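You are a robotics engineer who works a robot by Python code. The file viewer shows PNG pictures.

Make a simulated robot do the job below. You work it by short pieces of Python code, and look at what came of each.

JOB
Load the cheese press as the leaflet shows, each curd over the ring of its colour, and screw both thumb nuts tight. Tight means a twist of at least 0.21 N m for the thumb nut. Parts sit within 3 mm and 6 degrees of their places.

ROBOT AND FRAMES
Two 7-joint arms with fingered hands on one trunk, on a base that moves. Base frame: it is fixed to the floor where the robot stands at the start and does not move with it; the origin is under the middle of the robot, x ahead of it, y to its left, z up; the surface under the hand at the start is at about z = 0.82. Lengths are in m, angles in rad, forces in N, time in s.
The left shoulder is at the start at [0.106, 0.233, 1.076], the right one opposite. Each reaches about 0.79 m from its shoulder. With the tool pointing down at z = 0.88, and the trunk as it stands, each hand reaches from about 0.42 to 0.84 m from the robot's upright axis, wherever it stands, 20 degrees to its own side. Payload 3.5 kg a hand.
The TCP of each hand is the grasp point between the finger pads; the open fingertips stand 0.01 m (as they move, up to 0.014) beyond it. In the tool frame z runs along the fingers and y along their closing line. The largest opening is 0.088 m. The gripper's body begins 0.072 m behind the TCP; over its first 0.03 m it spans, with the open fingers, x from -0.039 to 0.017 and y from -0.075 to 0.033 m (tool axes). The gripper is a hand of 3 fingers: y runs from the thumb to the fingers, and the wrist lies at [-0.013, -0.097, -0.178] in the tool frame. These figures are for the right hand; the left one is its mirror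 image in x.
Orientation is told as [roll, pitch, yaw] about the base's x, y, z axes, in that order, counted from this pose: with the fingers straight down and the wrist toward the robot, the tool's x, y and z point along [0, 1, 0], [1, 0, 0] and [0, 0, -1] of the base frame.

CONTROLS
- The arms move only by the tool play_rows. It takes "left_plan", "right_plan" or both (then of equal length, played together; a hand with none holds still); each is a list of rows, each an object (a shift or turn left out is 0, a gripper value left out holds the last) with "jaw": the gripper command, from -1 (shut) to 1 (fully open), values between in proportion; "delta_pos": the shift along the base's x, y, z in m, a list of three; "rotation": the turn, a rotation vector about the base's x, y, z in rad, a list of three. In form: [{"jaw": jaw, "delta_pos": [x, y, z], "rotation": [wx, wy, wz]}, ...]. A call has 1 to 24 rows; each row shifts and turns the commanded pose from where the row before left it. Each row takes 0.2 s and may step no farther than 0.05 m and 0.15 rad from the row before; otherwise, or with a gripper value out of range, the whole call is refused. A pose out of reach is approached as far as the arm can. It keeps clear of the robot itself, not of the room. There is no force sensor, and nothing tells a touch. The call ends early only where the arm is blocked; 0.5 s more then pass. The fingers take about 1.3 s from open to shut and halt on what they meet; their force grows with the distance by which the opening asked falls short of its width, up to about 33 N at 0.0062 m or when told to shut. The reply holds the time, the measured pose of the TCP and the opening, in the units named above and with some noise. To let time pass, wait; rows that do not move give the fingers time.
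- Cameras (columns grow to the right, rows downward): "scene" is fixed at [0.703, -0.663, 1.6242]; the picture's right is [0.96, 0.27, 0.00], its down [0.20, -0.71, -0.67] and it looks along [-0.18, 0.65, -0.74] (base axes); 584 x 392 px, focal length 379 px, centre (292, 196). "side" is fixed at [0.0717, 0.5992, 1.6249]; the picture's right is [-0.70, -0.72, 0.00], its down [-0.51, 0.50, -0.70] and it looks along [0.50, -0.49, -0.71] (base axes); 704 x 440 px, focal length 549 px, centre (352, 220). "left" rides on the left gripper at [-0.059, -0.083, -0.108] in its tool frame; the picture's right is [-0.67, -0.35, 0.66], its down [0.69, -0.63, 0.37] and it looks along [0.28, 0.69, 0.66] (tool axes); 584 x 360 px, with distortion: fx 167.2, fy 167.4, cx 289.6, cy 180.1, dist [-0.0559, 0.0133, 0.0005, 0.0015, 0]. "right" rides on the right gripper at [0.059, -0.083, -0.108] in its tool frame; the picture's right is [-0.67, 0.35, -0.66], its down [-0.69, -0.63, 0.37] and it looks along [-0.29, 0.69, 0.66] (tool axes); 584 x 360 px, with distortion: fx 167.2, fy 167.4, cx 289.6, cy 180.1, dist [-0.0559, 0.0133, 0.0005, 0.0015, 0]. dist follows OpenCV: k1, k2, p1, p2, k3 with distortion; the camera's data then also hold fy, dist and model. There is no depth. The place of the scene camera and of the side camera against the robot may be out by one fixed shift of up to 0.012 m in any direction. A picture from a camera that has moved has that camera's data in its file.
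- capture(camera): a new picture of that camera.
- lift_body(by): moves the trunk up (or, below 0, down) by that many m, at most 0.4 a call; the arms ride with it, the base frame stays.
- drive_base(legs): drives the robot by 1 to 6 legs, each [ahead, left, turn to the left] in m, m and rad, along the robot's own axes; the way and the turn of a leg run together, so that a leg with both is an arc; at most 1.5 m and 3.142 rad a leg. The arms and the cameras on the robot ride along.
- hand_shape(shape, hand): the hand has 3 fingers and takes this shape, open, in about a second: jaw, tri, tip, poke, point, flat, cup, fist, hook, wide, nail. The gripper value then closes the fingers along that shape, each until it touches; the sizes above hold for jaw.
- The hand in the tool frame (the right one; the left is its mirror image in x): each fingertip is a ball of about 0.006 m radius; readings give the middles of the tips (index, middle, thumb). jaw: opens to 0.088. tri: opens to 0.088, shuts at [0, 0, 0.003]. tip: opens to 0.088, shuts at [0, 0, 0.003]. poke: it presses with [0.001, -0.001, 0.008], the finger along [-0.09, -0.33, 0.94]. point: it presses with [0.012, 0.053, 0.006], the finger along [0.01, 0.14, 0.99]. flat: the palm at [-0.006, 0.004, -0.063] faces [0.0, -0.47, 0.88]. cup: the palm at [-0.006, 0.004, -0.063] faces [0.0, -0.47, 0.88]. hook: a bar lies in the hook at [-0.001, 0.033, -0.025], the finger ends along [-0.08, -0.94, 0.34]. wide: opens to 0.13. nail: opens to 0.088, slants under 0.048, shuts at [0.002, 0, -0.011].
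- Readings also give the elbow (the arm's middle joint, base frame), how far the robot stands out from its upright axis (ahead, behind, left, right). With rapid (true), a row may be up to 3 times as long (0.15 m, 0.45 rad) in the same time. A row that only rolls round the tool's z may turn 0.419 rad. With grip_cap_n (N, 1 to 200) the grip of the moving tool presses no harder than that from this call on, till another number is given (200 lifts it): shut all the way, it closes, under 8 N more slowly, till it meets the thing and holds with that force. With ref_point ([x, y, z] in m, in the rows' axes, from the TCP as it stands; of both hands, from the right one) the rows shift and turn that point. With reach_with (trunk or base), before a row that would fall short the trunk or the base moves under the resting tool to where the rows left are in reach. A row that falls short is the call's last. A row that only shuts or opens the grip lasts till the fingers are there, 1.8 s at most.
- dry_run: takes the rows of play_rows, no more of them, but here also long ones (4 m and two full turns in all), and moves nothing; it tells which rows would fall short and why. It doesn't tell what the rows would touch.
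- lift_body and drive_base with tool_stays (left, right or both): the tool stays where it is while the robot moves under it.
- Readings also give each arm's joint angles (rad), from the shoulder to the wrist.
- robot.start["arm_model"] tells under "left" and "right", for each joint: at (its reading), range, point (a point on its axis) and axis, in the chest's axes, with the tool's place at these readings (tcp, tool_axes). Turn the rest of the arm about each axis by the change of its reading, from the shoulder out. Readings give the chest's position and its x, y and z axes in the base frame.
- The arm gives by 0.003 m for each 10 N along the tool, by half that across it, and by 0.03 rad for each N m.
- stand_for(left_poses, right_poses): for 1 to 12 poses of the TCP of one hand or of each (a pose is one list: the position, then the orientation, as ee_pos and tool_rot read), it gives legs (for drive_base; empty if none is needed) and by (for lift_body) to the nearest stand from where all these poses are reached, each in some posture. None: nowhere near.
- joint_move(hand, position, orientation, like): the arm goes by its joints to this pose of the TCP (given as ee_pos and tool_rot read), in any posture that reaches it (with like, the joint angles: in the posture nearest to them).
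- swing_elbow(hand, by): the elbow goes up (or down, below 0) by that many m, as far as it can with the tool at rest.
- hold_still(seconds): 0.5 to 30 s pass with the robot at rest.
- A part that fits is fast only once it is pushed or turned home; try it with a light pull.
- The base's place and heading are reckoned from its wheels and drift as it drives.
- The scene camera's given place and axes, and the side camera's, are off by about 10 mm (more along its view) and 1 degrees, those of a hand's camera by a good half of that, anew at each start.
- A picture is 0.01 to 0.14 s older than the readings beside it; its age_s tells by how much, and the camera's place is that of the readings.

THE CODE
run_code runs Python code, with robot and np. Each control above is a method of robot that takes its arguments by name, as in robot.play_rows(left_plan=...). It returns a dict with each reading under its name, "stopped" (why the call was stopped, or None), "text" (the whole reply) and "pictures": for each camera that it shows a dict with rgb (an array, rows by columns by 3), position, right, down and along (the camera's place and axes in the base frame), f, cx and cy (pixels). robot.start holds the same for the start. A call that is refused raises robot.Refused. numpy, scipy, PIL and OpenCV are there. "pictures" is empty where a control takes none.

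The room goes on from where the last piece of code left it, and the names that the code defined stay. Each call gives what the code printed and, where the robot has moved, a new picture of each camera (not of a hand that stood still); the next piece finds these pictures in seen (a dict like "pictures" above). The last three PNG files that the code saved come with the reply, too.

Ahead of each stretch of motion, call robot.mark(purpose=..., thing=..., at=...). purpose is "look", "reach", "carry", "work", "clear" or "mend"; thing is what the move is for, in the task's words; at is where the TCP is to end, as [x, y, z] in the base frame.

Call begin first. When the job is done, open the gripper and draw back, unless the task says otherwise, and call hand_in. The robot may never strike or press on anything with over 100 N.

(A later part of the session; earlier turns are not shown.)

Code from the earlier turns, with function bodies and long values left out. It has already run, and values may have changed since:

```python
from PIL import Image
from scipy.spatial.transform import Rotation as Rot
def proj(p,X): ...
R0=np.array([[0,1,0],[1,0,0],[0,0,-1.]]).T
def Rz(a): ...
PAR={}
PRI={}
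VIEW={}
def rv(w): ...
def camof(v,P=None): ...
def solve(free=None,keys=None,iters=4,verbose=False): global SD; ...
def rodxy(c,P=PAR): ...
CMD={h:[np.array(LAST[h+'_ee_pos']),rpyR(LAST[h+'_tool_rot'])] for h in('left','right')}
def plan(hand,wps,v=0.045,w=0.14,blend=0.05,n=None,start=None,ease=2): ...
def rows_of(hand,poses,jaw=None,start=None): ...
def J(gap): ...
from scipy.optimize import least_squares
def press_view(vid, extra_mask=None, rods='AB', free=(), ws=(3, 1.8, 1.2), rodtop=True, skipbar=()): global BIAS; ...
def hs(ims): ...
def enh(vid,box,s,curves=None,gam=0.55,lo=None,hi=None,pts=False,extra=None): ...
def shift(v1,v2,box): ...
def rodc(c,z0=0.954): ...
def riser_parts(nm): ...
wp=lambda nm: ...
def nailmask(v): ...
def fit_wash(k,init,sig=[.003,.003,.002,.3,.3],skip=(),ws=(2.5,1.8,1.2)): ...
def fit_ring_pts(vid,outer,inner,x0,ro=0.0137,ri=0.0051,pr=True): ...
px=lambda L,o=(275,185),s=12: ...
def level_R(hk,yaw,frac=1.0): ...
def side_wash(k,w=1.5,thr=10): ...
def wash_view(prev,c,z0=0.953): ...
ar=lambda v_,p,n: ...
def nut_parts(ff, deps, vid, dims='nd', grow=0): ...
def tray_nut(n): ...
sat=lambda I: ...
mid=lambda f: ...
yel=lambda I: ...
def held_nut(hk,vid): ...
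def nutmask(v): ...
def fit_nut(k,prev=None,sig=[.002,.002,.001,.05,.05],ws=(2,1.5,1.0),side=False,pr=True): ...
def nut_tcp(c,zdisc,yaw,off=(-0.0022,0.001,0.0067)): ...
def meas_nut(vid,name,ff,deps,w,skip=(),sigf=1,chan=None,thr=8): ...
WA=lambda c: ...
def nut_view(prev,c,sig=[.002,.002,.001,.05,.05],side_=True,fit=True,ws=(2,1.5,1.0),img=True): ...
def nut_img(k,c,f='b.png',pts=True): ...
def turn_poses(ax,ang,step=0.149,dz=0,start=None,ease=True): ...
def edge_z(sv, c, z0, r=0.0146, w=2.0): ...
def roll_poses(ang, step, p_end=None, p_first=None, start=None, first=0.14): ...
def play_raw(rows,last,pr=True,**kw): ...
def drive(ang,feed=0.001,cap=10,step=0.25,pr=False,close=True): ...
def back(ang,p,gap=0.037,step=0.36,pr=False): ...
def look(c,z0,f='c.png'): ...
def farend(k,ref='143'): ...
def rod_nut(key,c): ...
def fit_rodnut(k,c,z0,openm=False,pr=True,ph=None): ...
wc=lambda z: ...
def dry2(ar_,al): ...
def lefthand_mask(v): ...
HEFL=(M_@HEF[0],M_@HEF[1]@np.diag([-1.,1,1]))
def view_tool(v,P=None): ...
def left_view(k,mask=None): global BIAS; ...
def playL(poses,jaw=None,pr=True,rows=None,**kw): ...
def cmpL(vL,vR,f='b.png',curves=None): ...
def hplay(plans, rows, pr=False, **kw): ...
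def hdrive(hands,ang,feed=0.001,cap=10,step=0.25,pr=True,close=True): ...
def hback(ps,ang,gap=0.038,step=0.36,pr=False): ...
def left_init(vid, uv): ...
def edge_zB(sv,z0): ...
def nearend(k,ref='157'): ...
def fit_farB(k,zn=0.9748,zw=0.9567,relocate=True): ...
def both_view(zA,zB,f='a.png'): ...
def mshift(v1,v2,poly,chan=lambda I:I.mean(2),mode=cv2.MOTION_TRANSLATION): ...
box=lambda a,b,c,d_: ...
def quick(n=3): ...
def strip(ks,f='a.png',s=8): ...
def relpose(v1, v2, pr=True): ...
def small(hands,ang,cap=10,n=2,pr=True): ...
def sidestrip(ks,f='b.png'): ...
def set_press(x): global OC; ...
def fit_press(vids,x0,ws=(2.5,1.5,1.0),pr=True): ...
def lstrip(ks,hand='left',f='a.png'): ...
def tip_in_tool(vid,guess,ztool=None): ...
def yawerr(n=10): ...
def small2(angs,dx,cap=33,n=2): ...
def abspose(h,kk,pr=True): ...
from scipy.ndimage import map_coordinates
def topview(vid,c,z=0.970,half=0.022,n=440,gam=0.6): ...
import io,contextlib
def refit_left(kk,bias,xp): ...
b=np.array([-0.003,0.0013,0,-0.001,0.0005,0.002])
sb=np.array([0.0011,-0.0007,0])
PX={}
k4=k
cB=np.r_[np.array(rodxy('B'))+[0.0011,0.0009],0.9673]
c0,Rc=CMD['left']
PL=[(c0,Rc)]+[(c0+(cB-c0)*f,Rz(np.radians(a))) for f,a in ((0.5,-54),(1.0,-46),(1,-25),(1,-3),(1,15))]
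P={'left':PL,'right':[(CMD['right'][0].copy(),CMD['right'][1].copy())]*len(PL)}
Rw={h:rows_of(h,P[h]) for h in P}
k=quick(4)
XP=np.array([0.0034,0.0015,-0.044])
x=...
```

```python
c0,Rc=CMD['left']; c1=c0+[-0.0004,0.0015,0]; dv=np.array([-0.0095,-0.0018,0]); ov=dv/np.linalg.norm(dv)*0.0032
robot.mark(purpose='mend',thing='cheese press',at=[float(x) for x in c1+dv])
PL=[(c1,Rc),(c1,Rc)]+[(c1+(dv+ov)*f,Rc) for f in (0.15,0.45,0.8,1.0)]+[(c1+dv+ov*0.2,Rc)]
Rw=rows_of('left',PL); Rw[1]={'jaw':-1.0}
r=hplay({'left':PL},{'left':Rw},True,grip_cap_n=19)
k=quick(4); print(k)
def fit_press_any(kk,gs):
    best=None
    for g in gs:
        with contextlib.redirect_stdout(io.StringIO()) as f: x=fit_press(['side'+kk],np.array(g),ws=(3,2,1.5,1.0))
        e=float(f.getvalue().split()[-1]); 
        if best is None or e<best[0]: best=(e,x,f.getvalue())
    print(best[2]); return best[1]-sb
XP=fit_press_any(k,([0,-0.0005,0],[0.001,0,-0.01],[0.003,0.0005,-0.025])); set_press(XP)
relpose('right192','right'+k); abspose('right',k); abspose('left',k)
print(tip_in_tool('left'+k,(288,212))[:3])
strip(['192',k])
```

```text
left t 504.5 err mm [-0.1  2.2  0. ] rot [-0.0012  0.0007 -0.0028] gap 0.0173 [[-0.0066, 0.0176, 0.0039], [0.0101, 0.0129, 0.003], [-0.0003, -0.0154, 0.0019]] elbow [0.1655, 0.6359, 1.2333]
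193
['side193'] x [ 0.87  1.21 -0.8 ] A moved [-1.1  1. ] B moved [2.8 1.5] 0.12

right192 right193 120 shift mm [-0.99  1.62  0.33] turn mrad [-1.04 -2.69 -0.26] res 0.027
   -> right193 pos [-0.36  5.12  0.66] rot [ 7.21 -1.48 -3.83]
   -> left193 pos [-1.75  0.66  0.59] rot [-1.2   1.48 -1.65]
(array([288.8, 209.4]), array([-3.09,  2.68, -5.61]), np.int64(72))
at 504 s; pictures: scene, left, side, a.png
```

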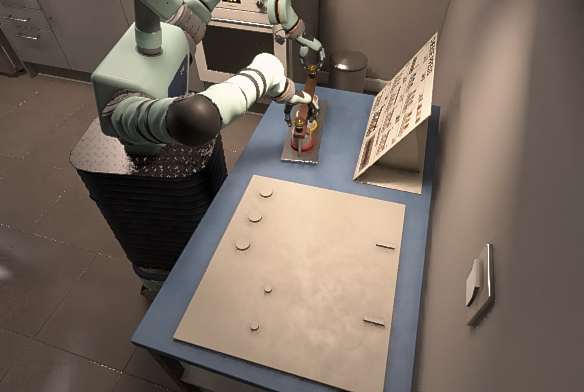

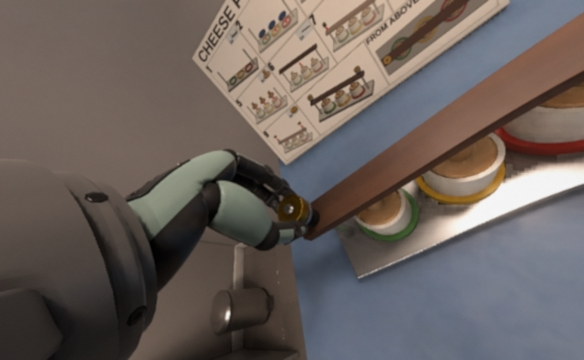

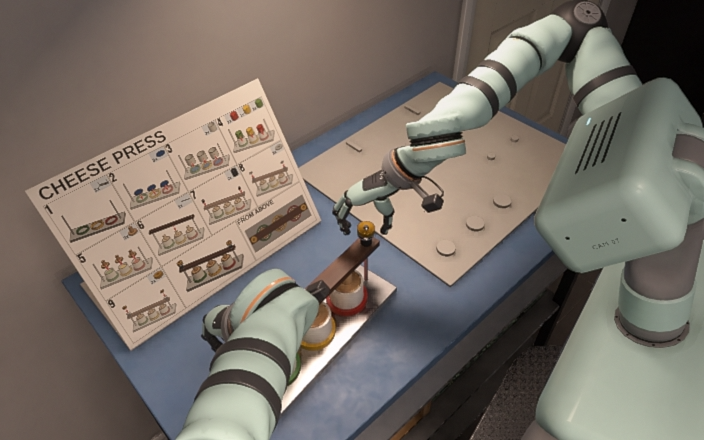

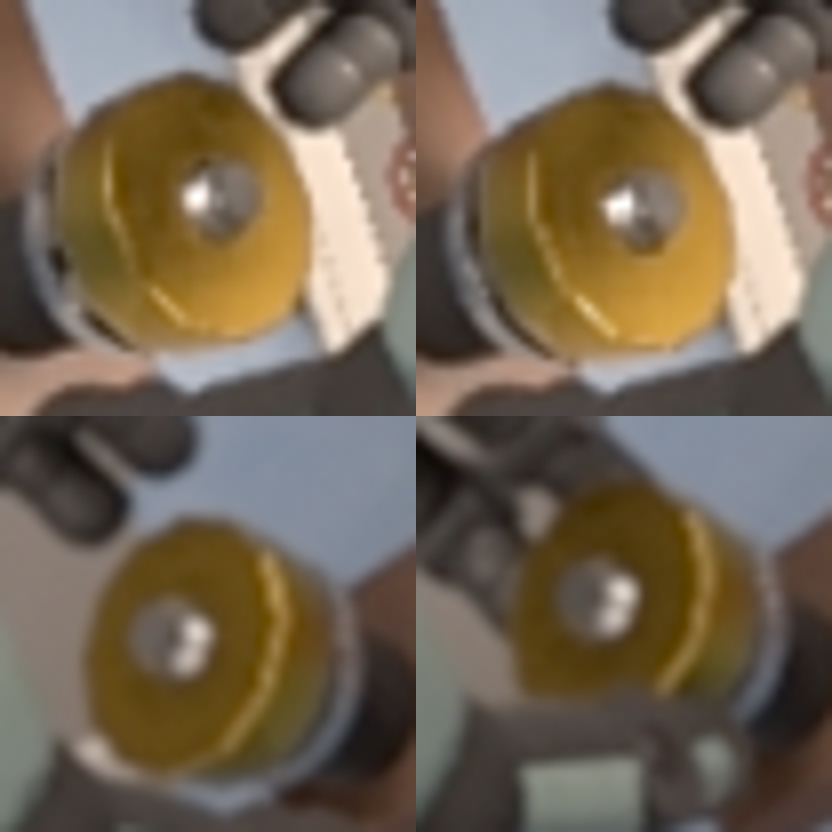

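```python
robot.mark(purpose='work',thing='far thumb nut',at=[float(x) for x in CMD['left'][0]])
k5=k
r=small2({'left':np.radians(8)},{'left':0.0},cap=19)
k=quick(4); print(k)
XP=fit_press_any(k,(XP+sb,)); set_press(XP)
relpose('right'+k5,'right'+k); abspose('right',k); abspose('left',k); x=relpose('left'+k5,'left'+k); print('lag',(x[5]+np.radians(8))*1000)
print(tip_in_tool('left'+k,(288,210))[:3])
lstrip(['192',k5,k])
Image.fromarray(np.hstack([topview('left'+kk,'B',n=360) for kk in (k5,k)])).save('b.png')
```

```text
left t 505.3 err mm [-0.5  3.1 -0.2] rot [-0.001  -0.0001  0.0068] gap 0.0172 [[-0.0066, 0.0176, 0.0039], [0.0103, 0.0115, 0.0033], [-0.0031, -0.0165, 0.0027]] elbow [0.1559, 0.6468, 1.2241]
194
['side194'] x [ 0.86  1.3  -0.8 ] A moved [-1.1  1.1] B moved [2.8 1.5] 0.13

right193 right194 120 shift mm [-0.03  0.4  -0.23] turn mrad [-0.34  0.65 -0.73] res 0.057
   -> right194 pos [-0.2   5.38  0.39] rot [ 7.45 -1.25 -3.96]
   -> left194 pos [-2.09  2.24 -1.01] rot [ 0.26 -1.43  7.99]
left193 left194 96 shift mm [ 0.76  1.14 -0.57] turn mrad [   1.82    0.01 -130.23] res 0.128
lag 9.392497405758649
(array([289.8, 208.8]), array([-5.15,  1.01, -7.21]), np.int64(73))
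at 505 s; pictures: scene, left, side, a.png, b.png
```

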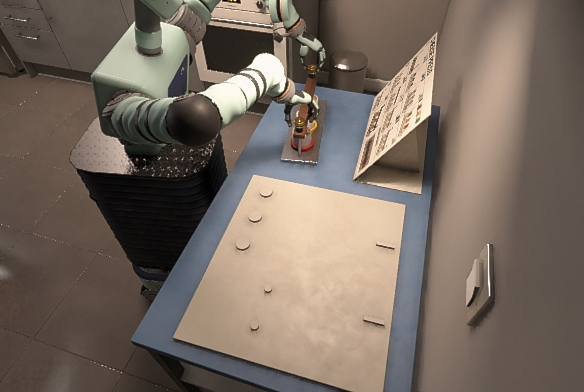

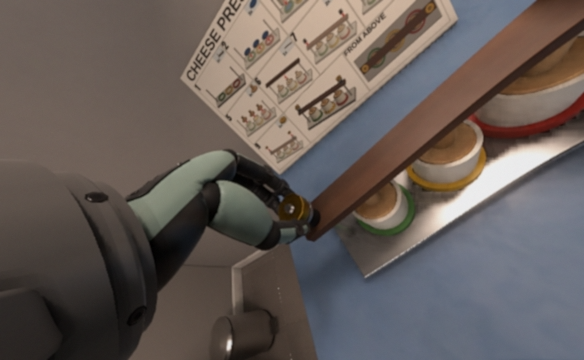

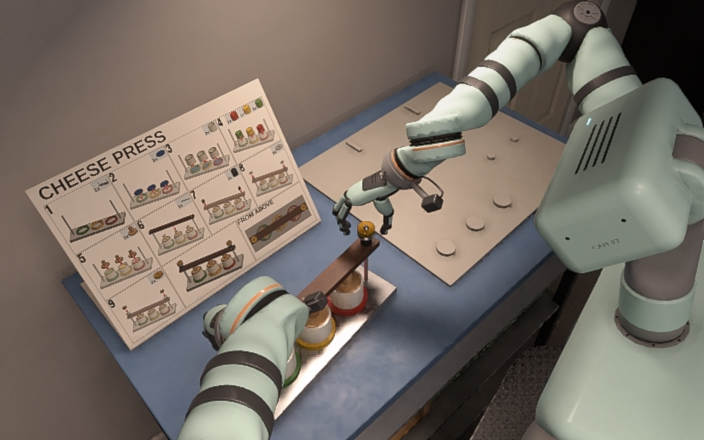

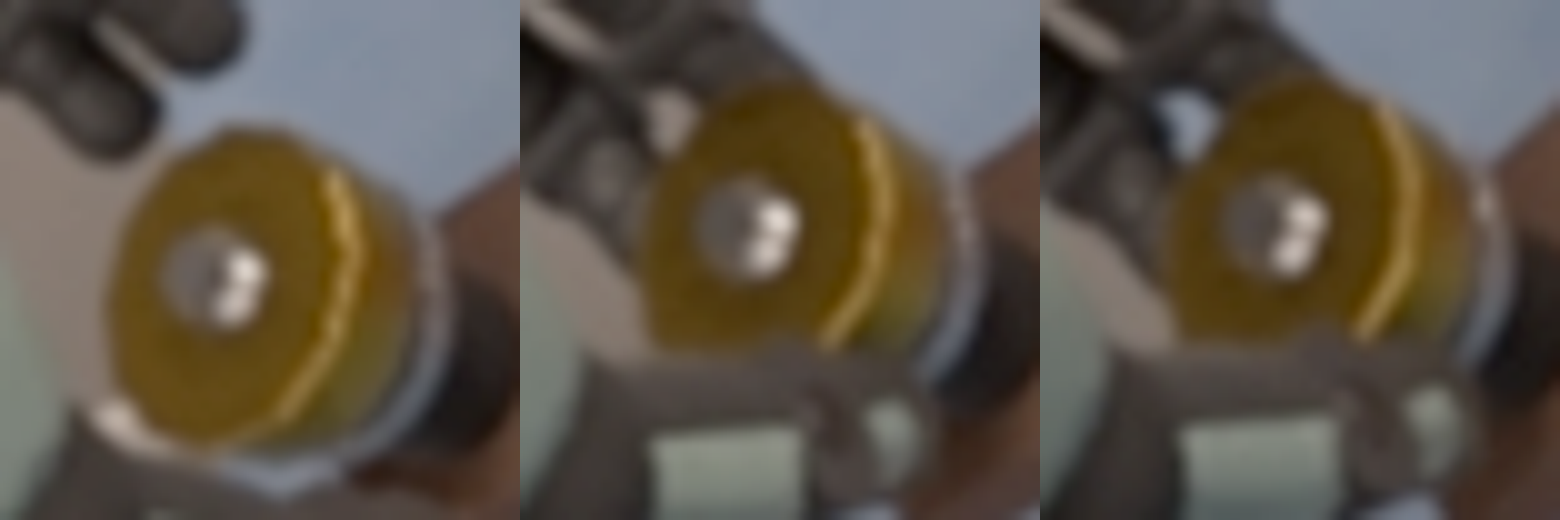

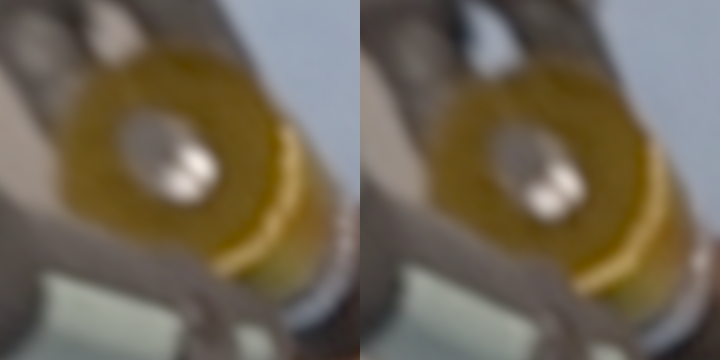

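```python
k6=k
robot.mark(purpose='clear',thing='far thumb nut',at=[float(x) for x in CMD['left'][0]])
P={'left':[(CMD['left'][0].copy(),CMD['left'][1].copy())]}
r=hplay(P,{'left':[{'jaw':J(0.052)}]},True)
k=quick(4); print(k)
relpose('left'+k6,'left'+k); relpose('right'+k6,'right'+k)
XP=fit_press_any(k,(XP+sb,)); set_press(XP)
abspose('right',k); abspose('left',k)
print(tip_in_tool('left'+k,(288,211))[:3])
lstrip([k5,k6,k])
Image.fromarray(hs([VIEW['left'+k]['rgb'],VIEW['right'+k]['rgb']])).save('b.png')
```

```text
left t 506.7 err mm [-0.8  0.8 -0.2] rot [-0.0002  0.002   0.0028] gap 0.0514 [[-0.0061, 0.0322, 0.0028], [0.009, 0.0321, 0.0032], [-0.0012, -0.0333, 0.0029]] elbow [0.1552, 0.643, 1.2222]
195
left194 left195 155 shift mm [-0.33 -2.29  0.67] turn mrad [-2.04  1.58 -5.96] res 0.078
right194 right195 110 shift mm [ 0.29 -1.21 -0.06] turn mrad [ 0.88 -0.47  0.02] res 0.095
['side195'] x [ 0.72  1.33 -0.66] A moved [-0.9  1.1] B moved [2.3 1.5] 0.13

   -> right195 pos [-0.14  4.31  0.51] rot [ 8.22 -1.53 -2.08]
   -> left195 pos [-3.    0.04 -0.41] rot [-2.88 -1.04  3.72]
(array([287.6, 210.1]), array([-2.34,  2.15, -6.6 ]), np.int64(71))
at 507 s; pictures: scene, left, side, a.png, b.png
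```

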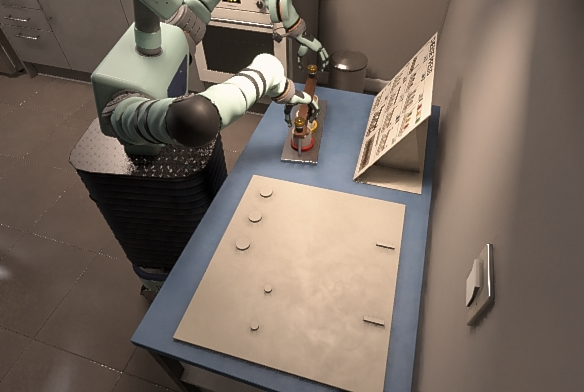

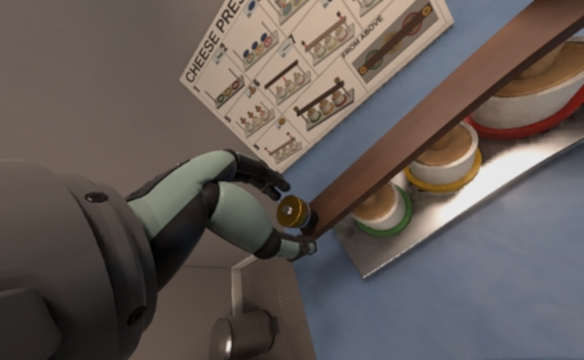

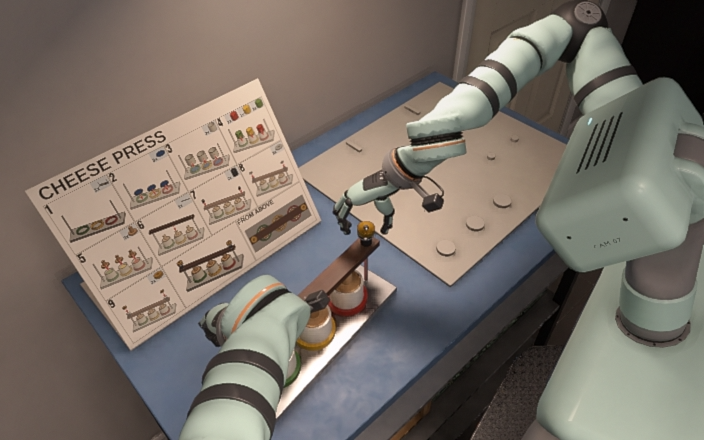

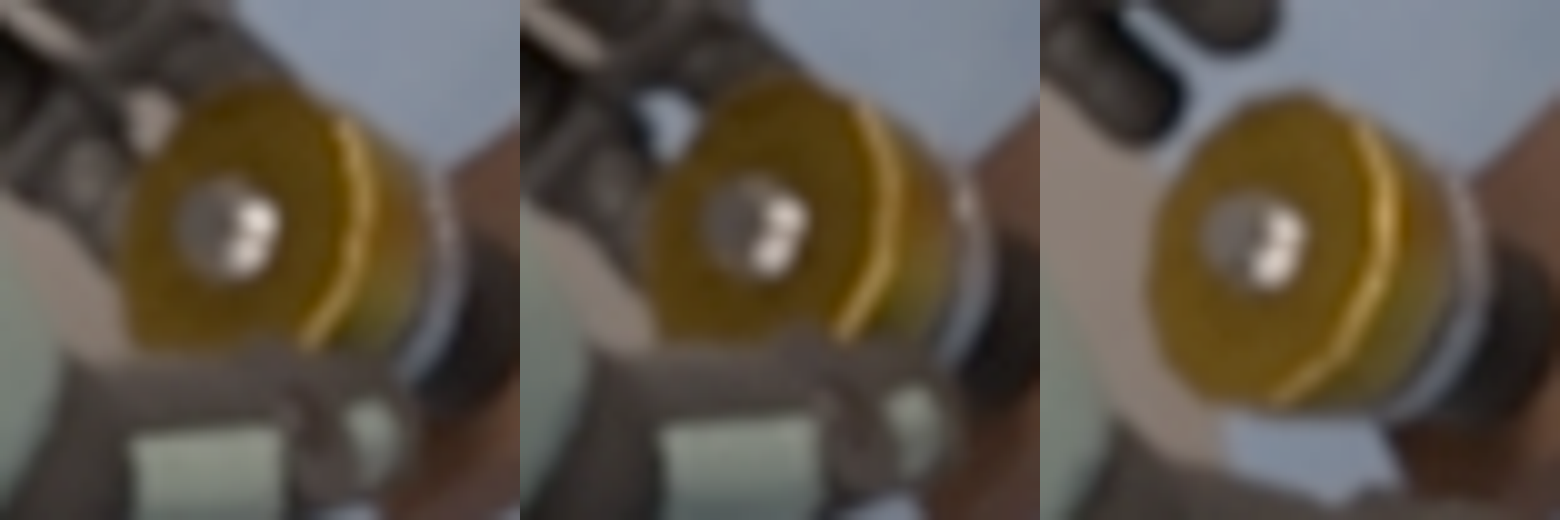

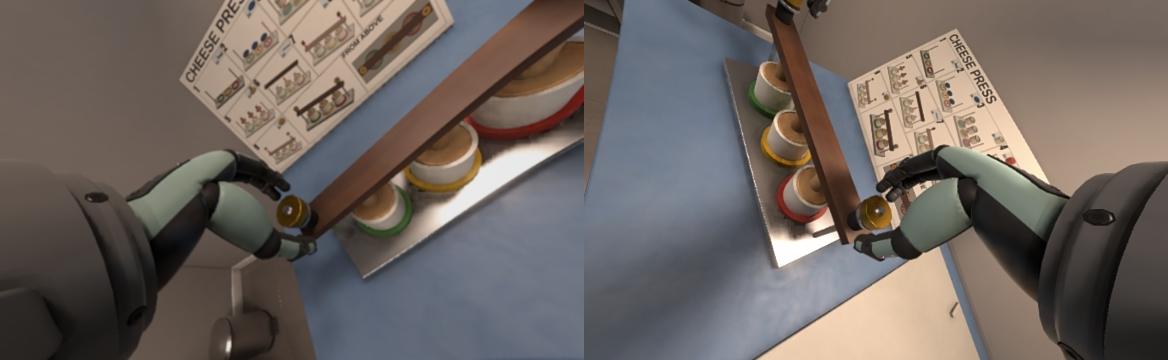

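```python
k7=k
c0,Rc=CMD['left']; c1=c0+[0.0015,0.0002,0.0002]
robot.mark(purpose='work',thing='far thumb nut',at=[float(x) for x in c1])
PL=[(c1,Rc),(c1,Rc)]+[(c1,Rz(-np.radians(a))@Rc) for a in (4,8,12)]
Rw=rows_of('left',PL); Rw[1]={'jaw':-1.0}
r=hplay({'left':PL},{'left':Rw},True,grip_cap_n=26)
k=quick(4); print(k)
XP=fit_press_any(k,(XP+sb,)); set_press(XP)
relpose('right'+k7,'right'+k); abspose('right',k); abspose('left',k); x=relpose('left'+k7,'left'+k); print('lag',(x[5]+np.radians(12))*1000)
print(tip_in_tool('left'+k,(288,210))[:3])
lstrip([k6,k7,k])
Image.fromarray(np.hstack([topview('left'+kk,'B',n=360) for kk in (k5,k6,k7,k)])).save('b.png')
```

```text
left t 509.5 err mm [-0.5  2.5  0.3] rot [ 0.003  -0.0003  0.0073] gap 0.0162 [[-0.0147, 0.013, 0.0022], [0.0088, 0.0123, 0.0024], [-0.003, -0.0172, 0.0028]] elbow [0.1457, 0.6518, 1.2117]
196
['side196'] x [ 0.94  1.09 -0.84] A moved [-1.1  0.8] B moved [3.  1.3] 0.11

right195 right196 115 shift mm [ 0.02  1.13 -0.39] turn mrad [-0.71 -0.09  0.58] res 0.083
   -> right196 pos [-0.06  5.15  0.16] rot [ 7.43 -0.84 -4.54]
   -> left196 pos [-2.34  1.81 -0.04] rot [5.93 2.19 8.  ]
left195 left196 35 shift mm [ 1.32  4.28 -3.97] turn mrad [   2.38  -11.39 -212.97] res 0.216
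lag -3.535024641288853
(array([289.3, 209.5]), array([-3.76,  1.8 , -6.06]), np.int64(74))
at 509 s; pictures: scene, left, side, a.png, b.png
```

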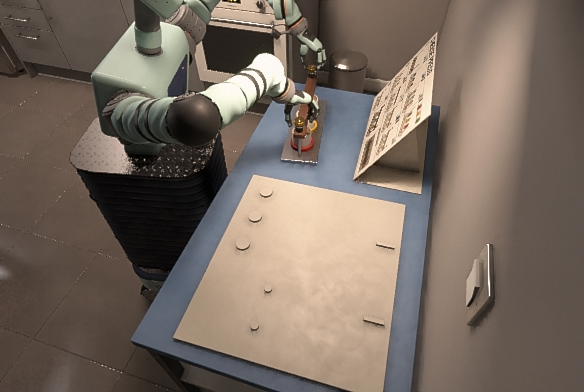

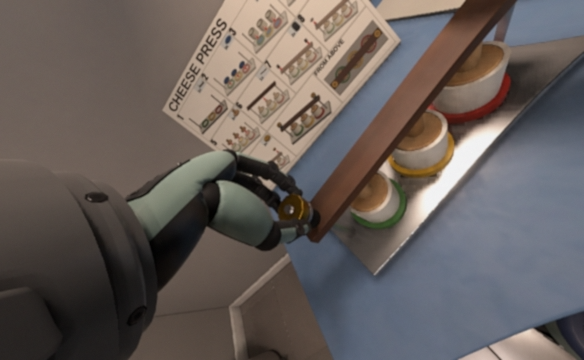

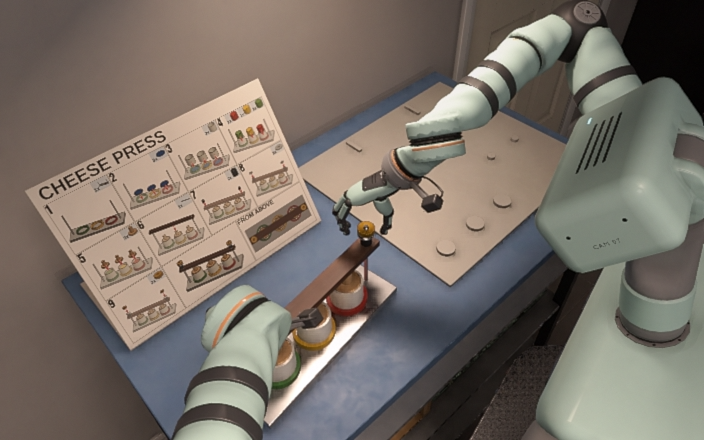

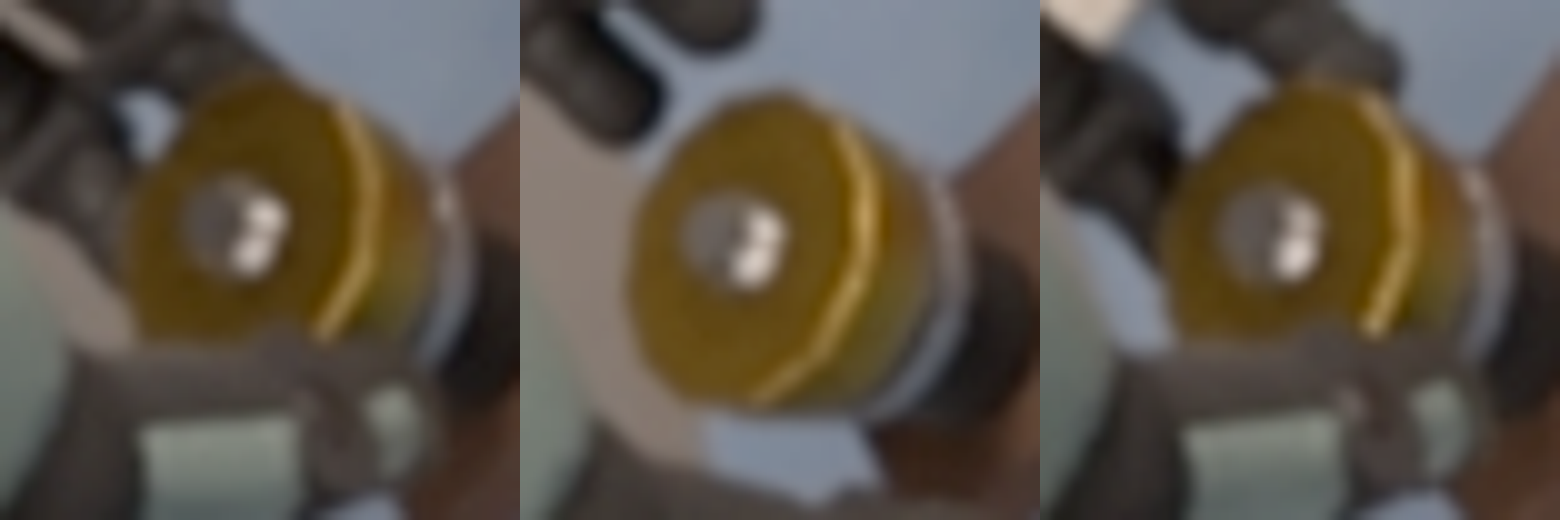

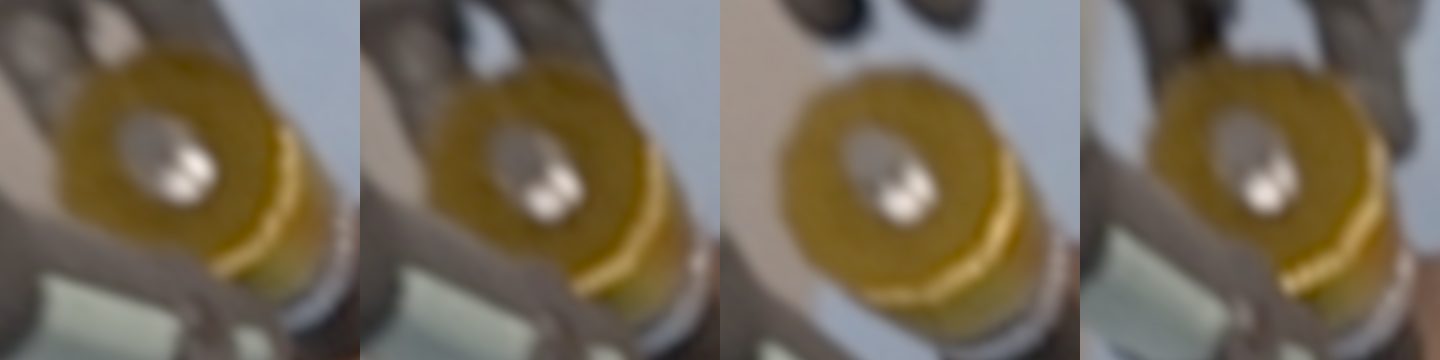

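```python
PX['193']=np.array([0.0008,0.0012,-0.0135])-sb; PX['194']=PX['195']=PX['196']=PX['193']
from scipy.ndimage import gaussian_filter1d
def nutphase(vid,c,pr=True):
    v=VIEW[vid]; q=camof(v); c0=np.array(rodxy(c)); I=v['img'].astype(float); az=np.arctan2(*(q['position'][:2]-c0)[::-1])
    yel=(I[...,0]+I[...,1])/2-I[...,2]; lum=I[...,:2].mean(-1)
    cen=c0.copy(); out=None
    for it in range(3):
        pts=[];kind=[]
        for a in np.radians(np.arange(0,360,2.5)):
            rr=np.linspace(0.011,0.0185,61); X=np.c_[cen[0]+rr*np.cos(a),cen[1]+rr*np.sin(a),np.full(61,0.970)]; u=proj(q,X)-0.5
            ca=np.cos(a-az)
            if ca>0.3:
                p=map_coordinates(lum,[u[:,1],u[:,0]],order=3); yy=map_coordinates(yel,[u[:,1],u[:,0]],order=1); p=gaussian_filter1d(p,2); i=p.argmax()
                if 10<i<50 and p[i]-max(p[i-10],p[i+10])>5 and yy[i]>25 and yy[i-10]>15: pts.append(X[i,:2]); kind.append(0)
            elif ca<0.05:
                p=map_coordinates(I[...,2],[u[:,1],u[:,0]],order=3); g=gaussian_filter1d(p,2,order=1); i=g.argmax()
                if 8<i<53 and p[min(i+8,60)]-p[i-8]>22 and p[i-8]<45: pts.append(X[i,:2]); kind.append(1)
        pts=np.array(pts); kind=np.array(kind); best=None
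        def f(x):
            dd=pts-x[:2]; a=np.arctan2(dd[:,1],dd[:,0]); r_=np.hypot(*dd.T); b=((a-x[4])%(np.pi/6))-np.pi/12
            return np.r_[(r_*np.cos(b)-np.where(kind==0,x[2],x[3]))*1000,(x[2]-0.0141)*300,(x[3]-0.0143)*300]
        res=[]
        for ph in np.radians(np.arange(0,30,5)):
            s=least_squares(f,[*cen,0.014,0.0143,ph],loss='cauchy',f_scale=0.12,x_scale=[.001]*4+[.05]); res.append((s.cost,s.x))
        cst,x=min(res,key=lambda t:t[0]); cen=x[:2]
    if pr: print(vid,'n',(kind==0).sum(),(kind==1).sum(),'phase deg',round(np.degrees(x[4])%30,1),'R',(x[2:4]*1000).round(2),'cen',((cen-c0)*1000).round(1),'rms',round(np.sqrt(2*cst/len(pts)),3))
    return np.degrees(x[4])%30
for kk in ('183','184','185','186','187','188','189','190','191','192','193','194','195','196'):
    set_press(PX[kk])
    if kk in('183','184','185','186','187','188','189','190'):
        with contextlib.redirect_stdout(io.StringIO()):
            PAR['v_left'+kk][:]=0; PRI['v_left'+kk]=(np.zeros(6),np.array([0.0008]*3+[0.0015]*3)); abspose('left',kk)
    try: ph=nutphase('left'+kk,'B'); print('        against the press',round((ph-np.degrees(PX[kk][2]))%30,1))
    except Exception as e: print(kk,repr(e))
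for kk in ('175','176','178','185','186','187','188','189','190','191','192','193','195','196'):
    set_press(PX[kk])
    try: ph=nutphase('right'+kk,'A'); print('        against the press',round((ph-np.degrees(PX[kk][2]))%30,1))
    except Exception as e: print(kk,repr(e))
set_press(XP)
```

```text
left183 n 31 29 phase deg 11.5 R [14.42 13.45] cen [0.5 0.2] rms 0.137
        against the press 12.6
left184 n 42 36 phase deg 13.3 R [13.6  14.43] cen [-0.4 -0.2] rms 0.133
        against the press 14.4
left185 n 44 41 phase deg 12.8 R [12.89 15.57] cen [-1.2 -0.8] rms 0.153
        against the press 13.0
left186 n 47 60 phase deg 15.6 R [14.   14.25] cen [ 0.2 -0.2] rms 0.105
        against the press 15.6
left187 n 35 32 phase deg 15.8 R [14.42 13.8 ] cen [ 0.6 -0.1] rms 0.118
        against the press 15.8
left188 n 29 27 phase deg 19.1 R [13.86 14.28] cen [ 0.3 -0.3] rms 0.127
        against the press 19.1
left189 n 29 33 phase deg 15.9 R [14.01 14.58] cen [ 0.2 -0.1] rms 0.154
        against the press 16.0
left190 n 16 32 phase deg 16.6 R [14.33 13.7 ] cen [ 0.5 -0.4] rms 0.171
        against the press 16.7
left191 n 20 24 phase deg 16.2 R [14.27 13.98] cen [0.3 0.3] rms 0.106
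        against the press 18.7
left192 n 37 75 phase deg 13.7 R [14.26 14.35] cen [1.6 0.8] rms 0.09
        against the press 16.2
left193 n 32 36 phase deg 11.5 R [13.26 15.29] cen [ 1.9 -0.3] rms 0.158
        against the press 12.3
left194 n 27 38 phase deg 11.0 R [14.38 13.74] cen [ 0.7 -0.1] rms 0.166
        against the press 11.8
left195 n 36 75 phase deg 16.9 R [13.98 14.19] cen [0.  0.6] rms 0.093
        against the press 17.7
left196 n 34 39 phase deg 13.3 R [14.83 13.75] cen [2.  0.4] rms 0.129
        against the press 14.1
right175 n 41 27 phase deg 23.9 R [14.33 13.85] cen [-0.2  0.2] rms 0.125
        against the press 26.4
right176 n 28 29 phase deg 24.3 R [14.63 14.15] cen [0.4 0.5] rms 0.169
        against the press 26.7
right178 n 30 42 phase deg 28.4 R [14.49 13.96] cen [-0.4  1.3] rms 0.188
        against the press 29.6
right185 n 31 35 phase deg 26.1 R [14.33 14.84] cen [-0.1  0.7] rms 0.161
        against the press 26.2
right186 n 38 25 phase deg 26.6 R [14.38 14.03] cen [0.4 0.5] rms 0.119
        against the press 26.6
right187 n 29 16 phase deg 24.6 R [14.48 14.25] cen [0.2 0.3] rms 0.127
        against the press 24.7
right188 n 28 16 phase deg 28.8 R [13.22 15.42] cen [-0.9  0.5] rms 0.143
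        against the press 28.9
right189 n 30 19 phase deg 28.9 R [13.84 15.17] cen [-0.3 -0. ] rms 0.148
        against the press 29.0
right190 n 28 17 phase deg 26.5 R [13.32 14.76] cen [-0.7  0.5] rms 0.148
        against the press 26.6
right191 n 26 23 phase deg 24.8 R [14.11 13.84] cen [-0.2  1.2] rms 0.164
        against the press 27.3
right192 n 30 52 phase deg 18.9 R [14.11 14.59] cen [-0.1 -0.1] rms 0.141
        against the press 21.4
right193 n 39 34 phase deg 23.2 R [14.67 13.49] cen [0.5 1.3] rms 0.106
        against the press 24.0
right195 n 37 36 phase deg 21.7 R [14.45 13.79] cen [0.6 1.1] rms 0.11
        against the press 22.5
right196 n 38 42 phase deg 25.8 R [14.96 13.57] cen [0.6 0.8] rms 0.133
        against the press 26.6
at 509 s; pictures: none, as the robot has not moved
```

```python
k8=k
r=small2({'left':np.radians(7)},{'left':0.0},cap=26)
k=quick(4); print(k)
XP=fit_press_any(k,(XP+sb,)); set_press(XP); PX[k]=XP.copy()
relpose('right'+k8,'right'+k); abspose('right',k); abspose('left',k); x=relpose('left'+k8,'left'+k); print('more lag',(x[5]+np.radians(7))*1000)
print(tip_in_tool('left'+k,(289,210))[:3]); nutphase('left'+k,'B')
lstrip([k7,k8,k])
```

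```text
left t 510.4 err mm [ 0.1 -2.2  0.7] rot [-0.0061  0.0003 -0.0066] gap 0.0171 [[-0.0036, 0.0162, 0.0028], [0.0086, 0.0152, 0.0035], [-0.0018, -0.0174, 0.0016]] elbow [0.1427, 0.6561, 1.2101]
197
['side197'] x [ 1.05  1.09 -0.86] A moved [-1.   0.8] B moved [3.1 1.4] 0.1

right196 right197 119 shift mm [ 0.15 -1.89  0.05] turn mrad [ 1.86 -0.2  -0.46] res 0.037
   -> right197 pos [0.12 3.24 0.39] rot [ 9.1  -1.41 -4.87]
   -> left197 pos [-2.38 -1.73 -0.36] rot [-4.67 -2.19 -2.17]
left196 left197 109 shift mm [ 0.51 -3.64  0.06] turn mrad [ -11.16   -1.92 -133.87] res 0.12
more lag -11.693816263990325
(array([287.3, 212.7]), array([-0.76,  0.52, -6.35]), np.int64(64))
left197 n 29 27 phase deg 13.6 R [12.7  15.48] cen [-0.7 -1.3] rms 0.122
at 510 s; pictures: scene, left, side, a.png
```

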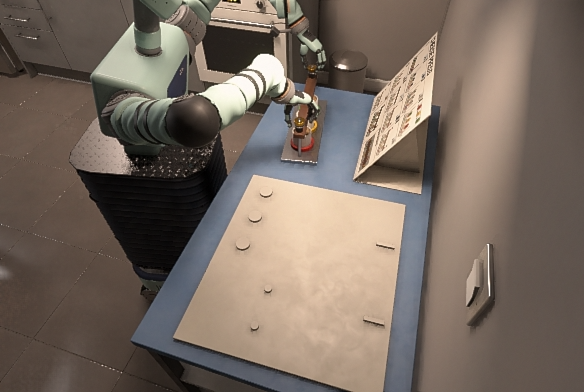

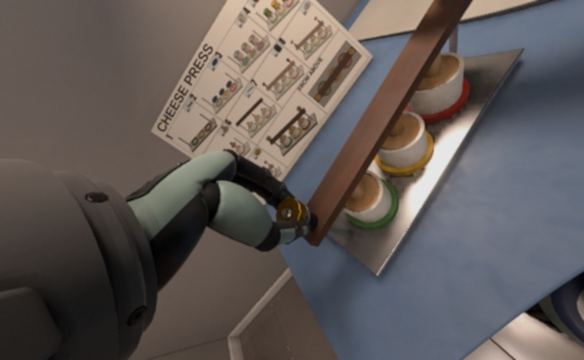

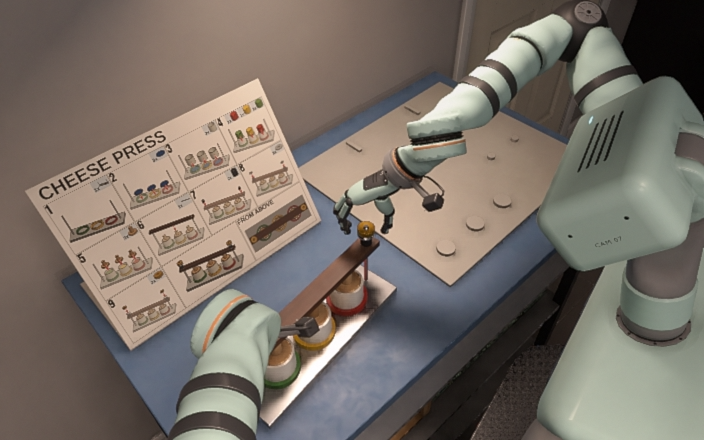

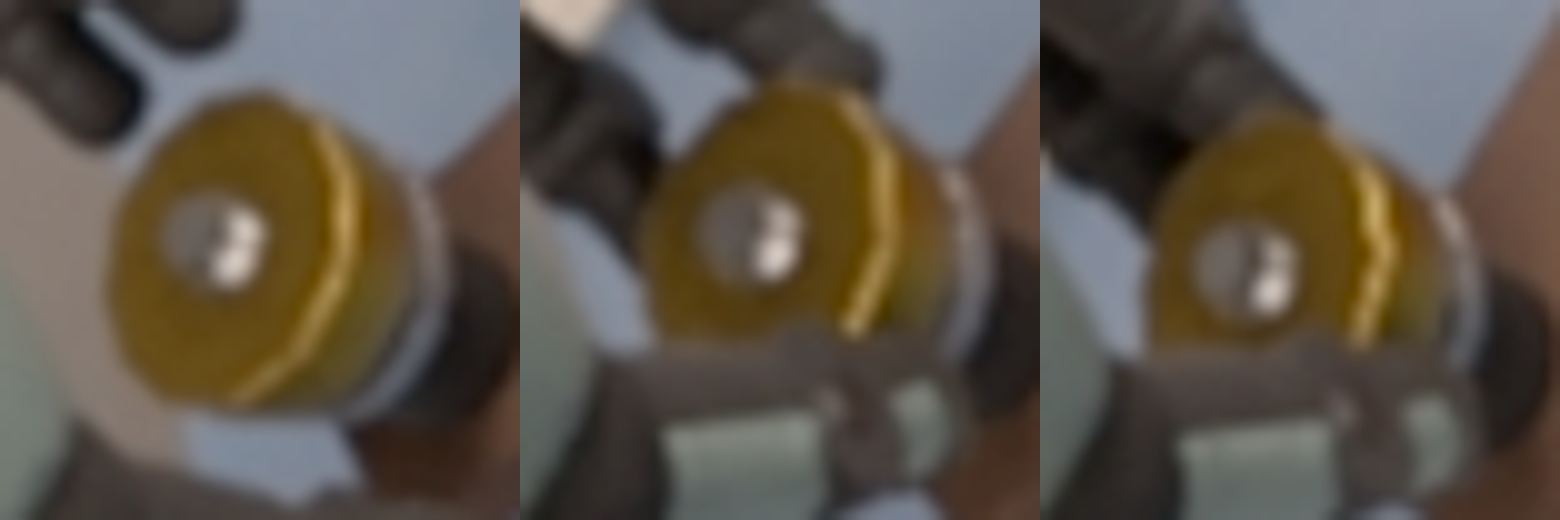

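```python
k9=k
robot.mark(purpose='clear',thing='far thumb nut',at=[float(x) for x in CMD['left'][0]])
P={'left':[(CMD['left'][0].copy(),CMD['left'][1].copy())]}
r=hplay(P,{'left':[{'jaw':J(0.052)}]},True)
k=quick(4); print(k)
relpose('left'+k9,'left'+k); relpose('right'+k9,'right'+k)
XP=fit_press_any(k,(XP+sb,)); set_press(XP); PX[k]=XP.copy()
abspose('right',k); abspose('left',k)
print(tip_in_tool('left'+k,(288,211))[:3]); nutphase('left'+k,'B')
x=relpose('left196','left'+k); print('196 above free',-(x[5]+np.radians(7))*1000)
lstrip([k8,k9,k])
```

```text
left t 511.7 err mm [-1.4 -0.3  0.3] rot [-0.0061  0.0003 -0.0046] gap 0.0502 [[-0.0052, 0.0315, 0.0035], [0.0096, 0.0316, 0.0035], [-0.0002, -0.0332, 0.0022]] elbow [0.1427, 0.6561, 1.2101]
198
left197 left198 180 shift mm [ 0.02  2.03 -0.23] turn mrad [0.29 0.53 1.57] res 0.079
right197 right198 115 shift mm [-0.35  1.05  0.12] turn mrad [-0.9   0.18  0.18] res 0.053
['side198'] x [ 1.07  1.13 -0.91] A moved [-1.1  0.9] B moved [3.3 1.4] 0.1

   -> right198 pos [-0.16  4.2   0.19] rot [ 8.98 -1.66 -5.6 ]
   -> left198 pos [-2.2  0.1 -0.2] rot [-3.17 -1.16 -1.68]
(array([288.1, 211.4]), array([-2.01,  1.06, -6.19]), np.int64(75))
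left198 n 39 74 phase deg 13.4 R [14.14 14.25] cen [ 0.4 -0.1] rms 0.082
left196 left198 108 shift mm [ 0.44 -1.58  0.68] turn mrad [ -10.57    1.15 -132.3 ] res 0.116
196 above free 10.130889944621968
at 512 s; pictures: scene, left, side, a.png
```

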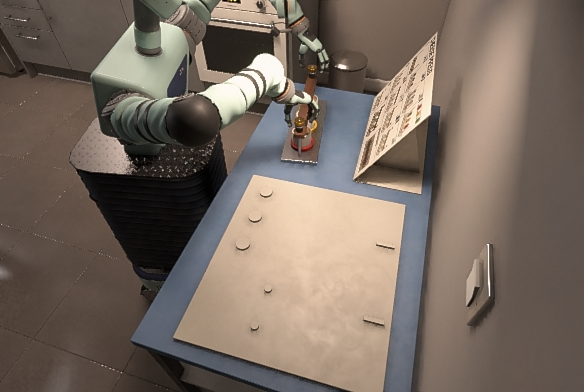

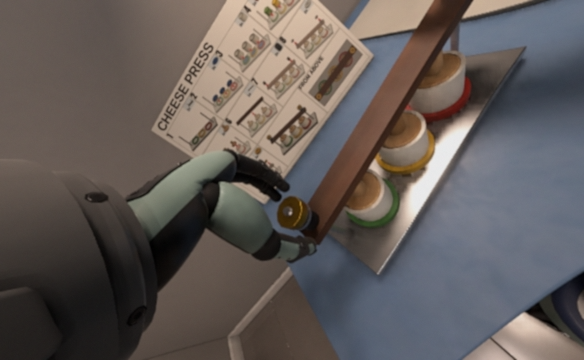

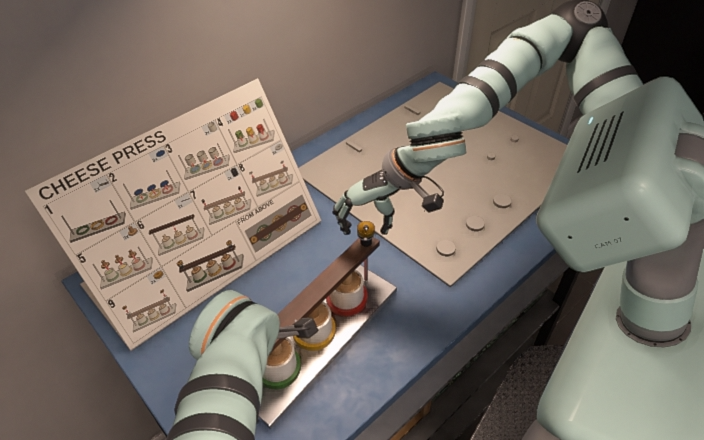

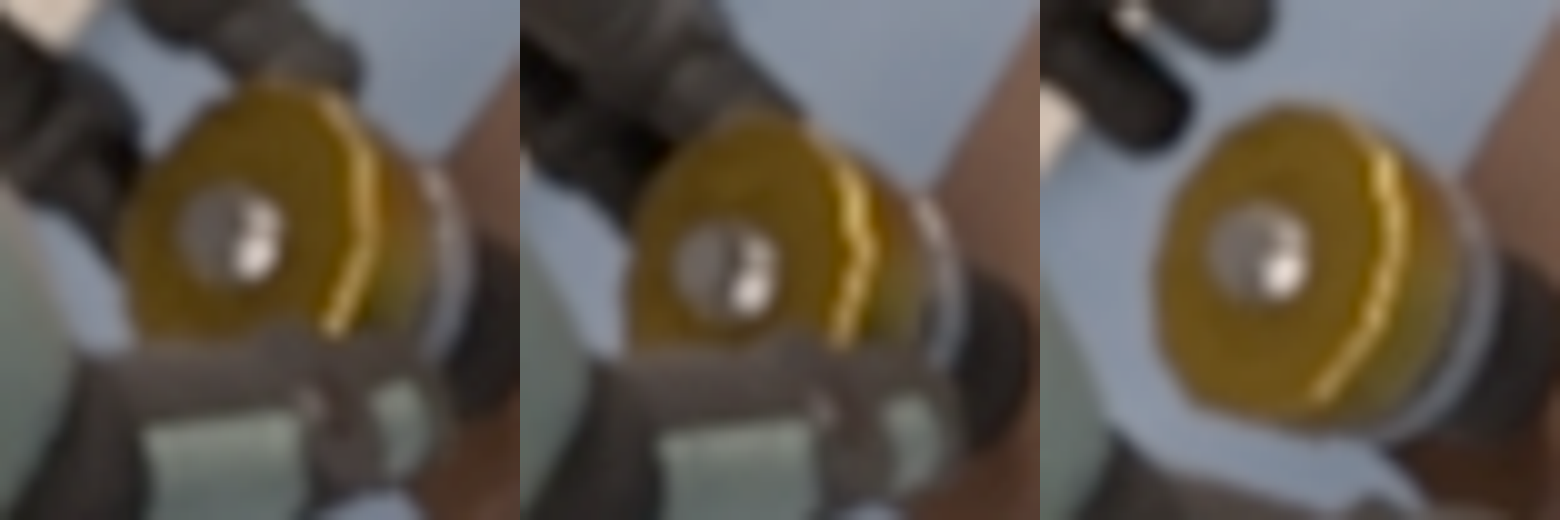

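```python
print(CMD['left'][0],CMD['right'][0],rodxy('B'),rodxy('A'))
```

```text
[0.4609 0.453  0.9675] [0.4932 0.1696 0.9676] (np.float64(0.4614759734665148), np.float64(0.45228816673250133)) (np.float64(0.49375381221941894), np.float64(0.17385759910340942))
at 512 s; pictures: none, as the robot has not moved
```

```python
cRB=np.r_[np.array(rodxy('B'))-[0.0011,0.0029],0.9676]
robot.mark(purpose='reach',thing='far thumb nut',at=[float(x) for x in cRB])
a0=CMD['right'][0]; l0=CMD['left'][0]
PR=plan('right',[(a0+[0,0,0.045],np.radians(42)),(cRB+[0,0,0.045],np.radians(55)),(cRB,np.radians(55))],v=0.04,blend=0.018)
PL=plan('left',[(l0+[0,0,0.055],np.radians(-12)),((0.34,0.67,1.05),0.0)],v=0.045,blend=0.025)
print(len(PR),len(PL))
PL=PL+[PL[-1]]*(len(PR)-len(PL))
for (p,R),(q,_) in zip(PR,PL): print(p.round(4),q.round(4))
Rw={'right':rows_of('right',PR,jaw=J(0.050)),'left':rows_of('left',PL)}
print(robot.dry_run(right_plan=Rw['right'],left_plan=Rw['left'])['text'])
```

```text
11 9
[0.4932 0.1696 0.9809] [0.4609 0.453  0.9816]
[0.4928 0.1729 1.0067] [0.46   0.4547 1.0097]
[0.4884 0.2107 1.0126] [0.4425 0.486  1.0267]
[0.4837 0.2502 1.0126] [0.422  0.5228 1.0313]
[0.4791 0.2897 1.0126] [0.4015 0.5596 1.036 ]
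[0.4745 0.3292 1.0126] [0.381  0.5964 1.0407]
[0.4698 0.3688 1.0126] [0.3605 0.6332 1.0453]
[0.4652 0.4083 1.0126] [0.3468 0.6577 1.0484]
[0.4608 0.4461 1.0067] [0.34 0.67 1.05]
[0.4604 0.4494 0.9809] [0.34 0.67 1.05]
[0.4604 0.4494 0.9676] [0.34 0.67 1.05]
every row is in reach
left fingertips at the last pose, as now bent (base frame): [[0.371, 0.665, 1.048], [0.371, 0.679, 1.047], [0.306, 0.67, 1.049]]
right fingertips at the last pose, as now bent (base frame): [[0.473, 0.48, 0.965], [0.484, 0.471, 0.965], [0.443, 0.429, 0.966]]
at 512 s; pictures: scene, side
```

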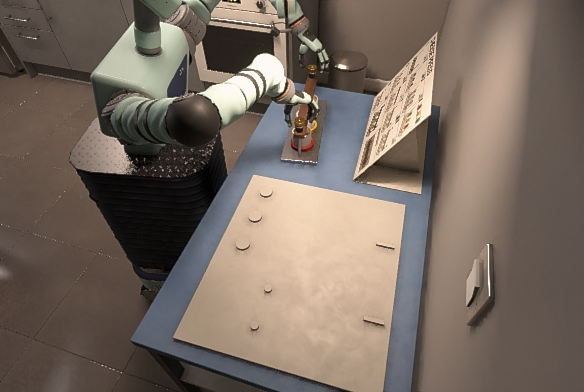

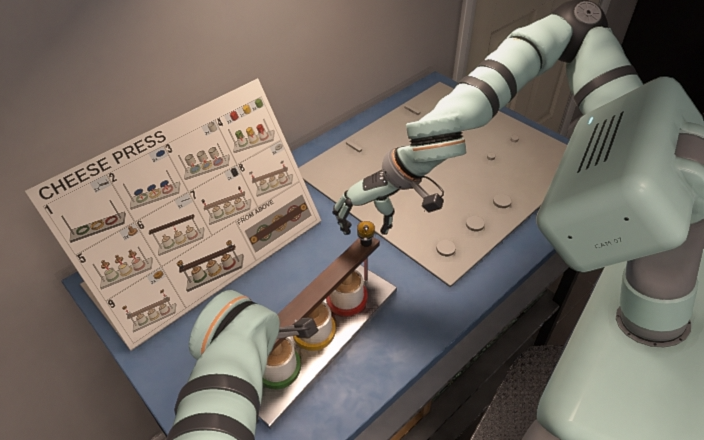

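```python
R55=Rz(np.radians(55))
PR=PR[:8]+[(np.array([0.4616,0.440,1.0105]),PR[8][1]),(np.r_[cRB[:2],0.997],R55),(np.r_[cRB[:2],0.978],R55),(cRB.copy(),R55)]
PL=PL[:9]+[PL[8]]*(len(PR)-9)
Rw={'right':rows_of('right',PR,jaw=J(0.050)),'left':rows_of('left',PL)}
r=hplay({'right':PR,'left':PL},Rw,True)
k=quick(4); print(k)
XP=fit_press_any(k,(XP+sb,)); set_press(XP); PX[k]=XP.copy()
abspose('right',k); print(tip_in_tool('right'+k,(296,211))); nutphase('right'+k,'B')
lstrip(['186',k],'right')
```

```text
right t 515.3 err mm [ 1.6  3.6 -0.4] rot [ 0.0094 -0.0005 -0.0089] gap 0.0487 [[0.0048, 0.0317, 0.0026], [-0.0087, 0.0305, 0.0035], [-0.0007, -0.0316, 0.001]] elbow [0.3894, 0.0802, 1.1885]
left t 515.3 err mm [-0.4 -1.7  2. ] rot [-0.005 -0.001 -0.008] gap 0.0503 [[-0.0052, 0.0315, 0.0035], [0.0087, 0.0316, 0.003], [-0.0002, -0.0332, 0.0022]] elbow [-0.024, 0.6817, 1.1195]
199
['side199'] x [ 1.18  0.96 -1.01] A moved [-1.3  0.7] B moved [3.6 1.3] 0.09

   -> right199 pos [ 0.7   3.43 -0.86] rot [ 7.53  0.33 -9.12]
(array([297.1, 212.2]), array([ 1.01, -2.4 , -6.77]), np.int64(72), array([0.4611, 0.4528, 0.9667]))
right199 n 41 75 phase deg 15.6 R [14.13 14.29] cen [-0.1  0.1] rms 0.082
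at 515 s; pictures: scene, right, left, side, a.png
```

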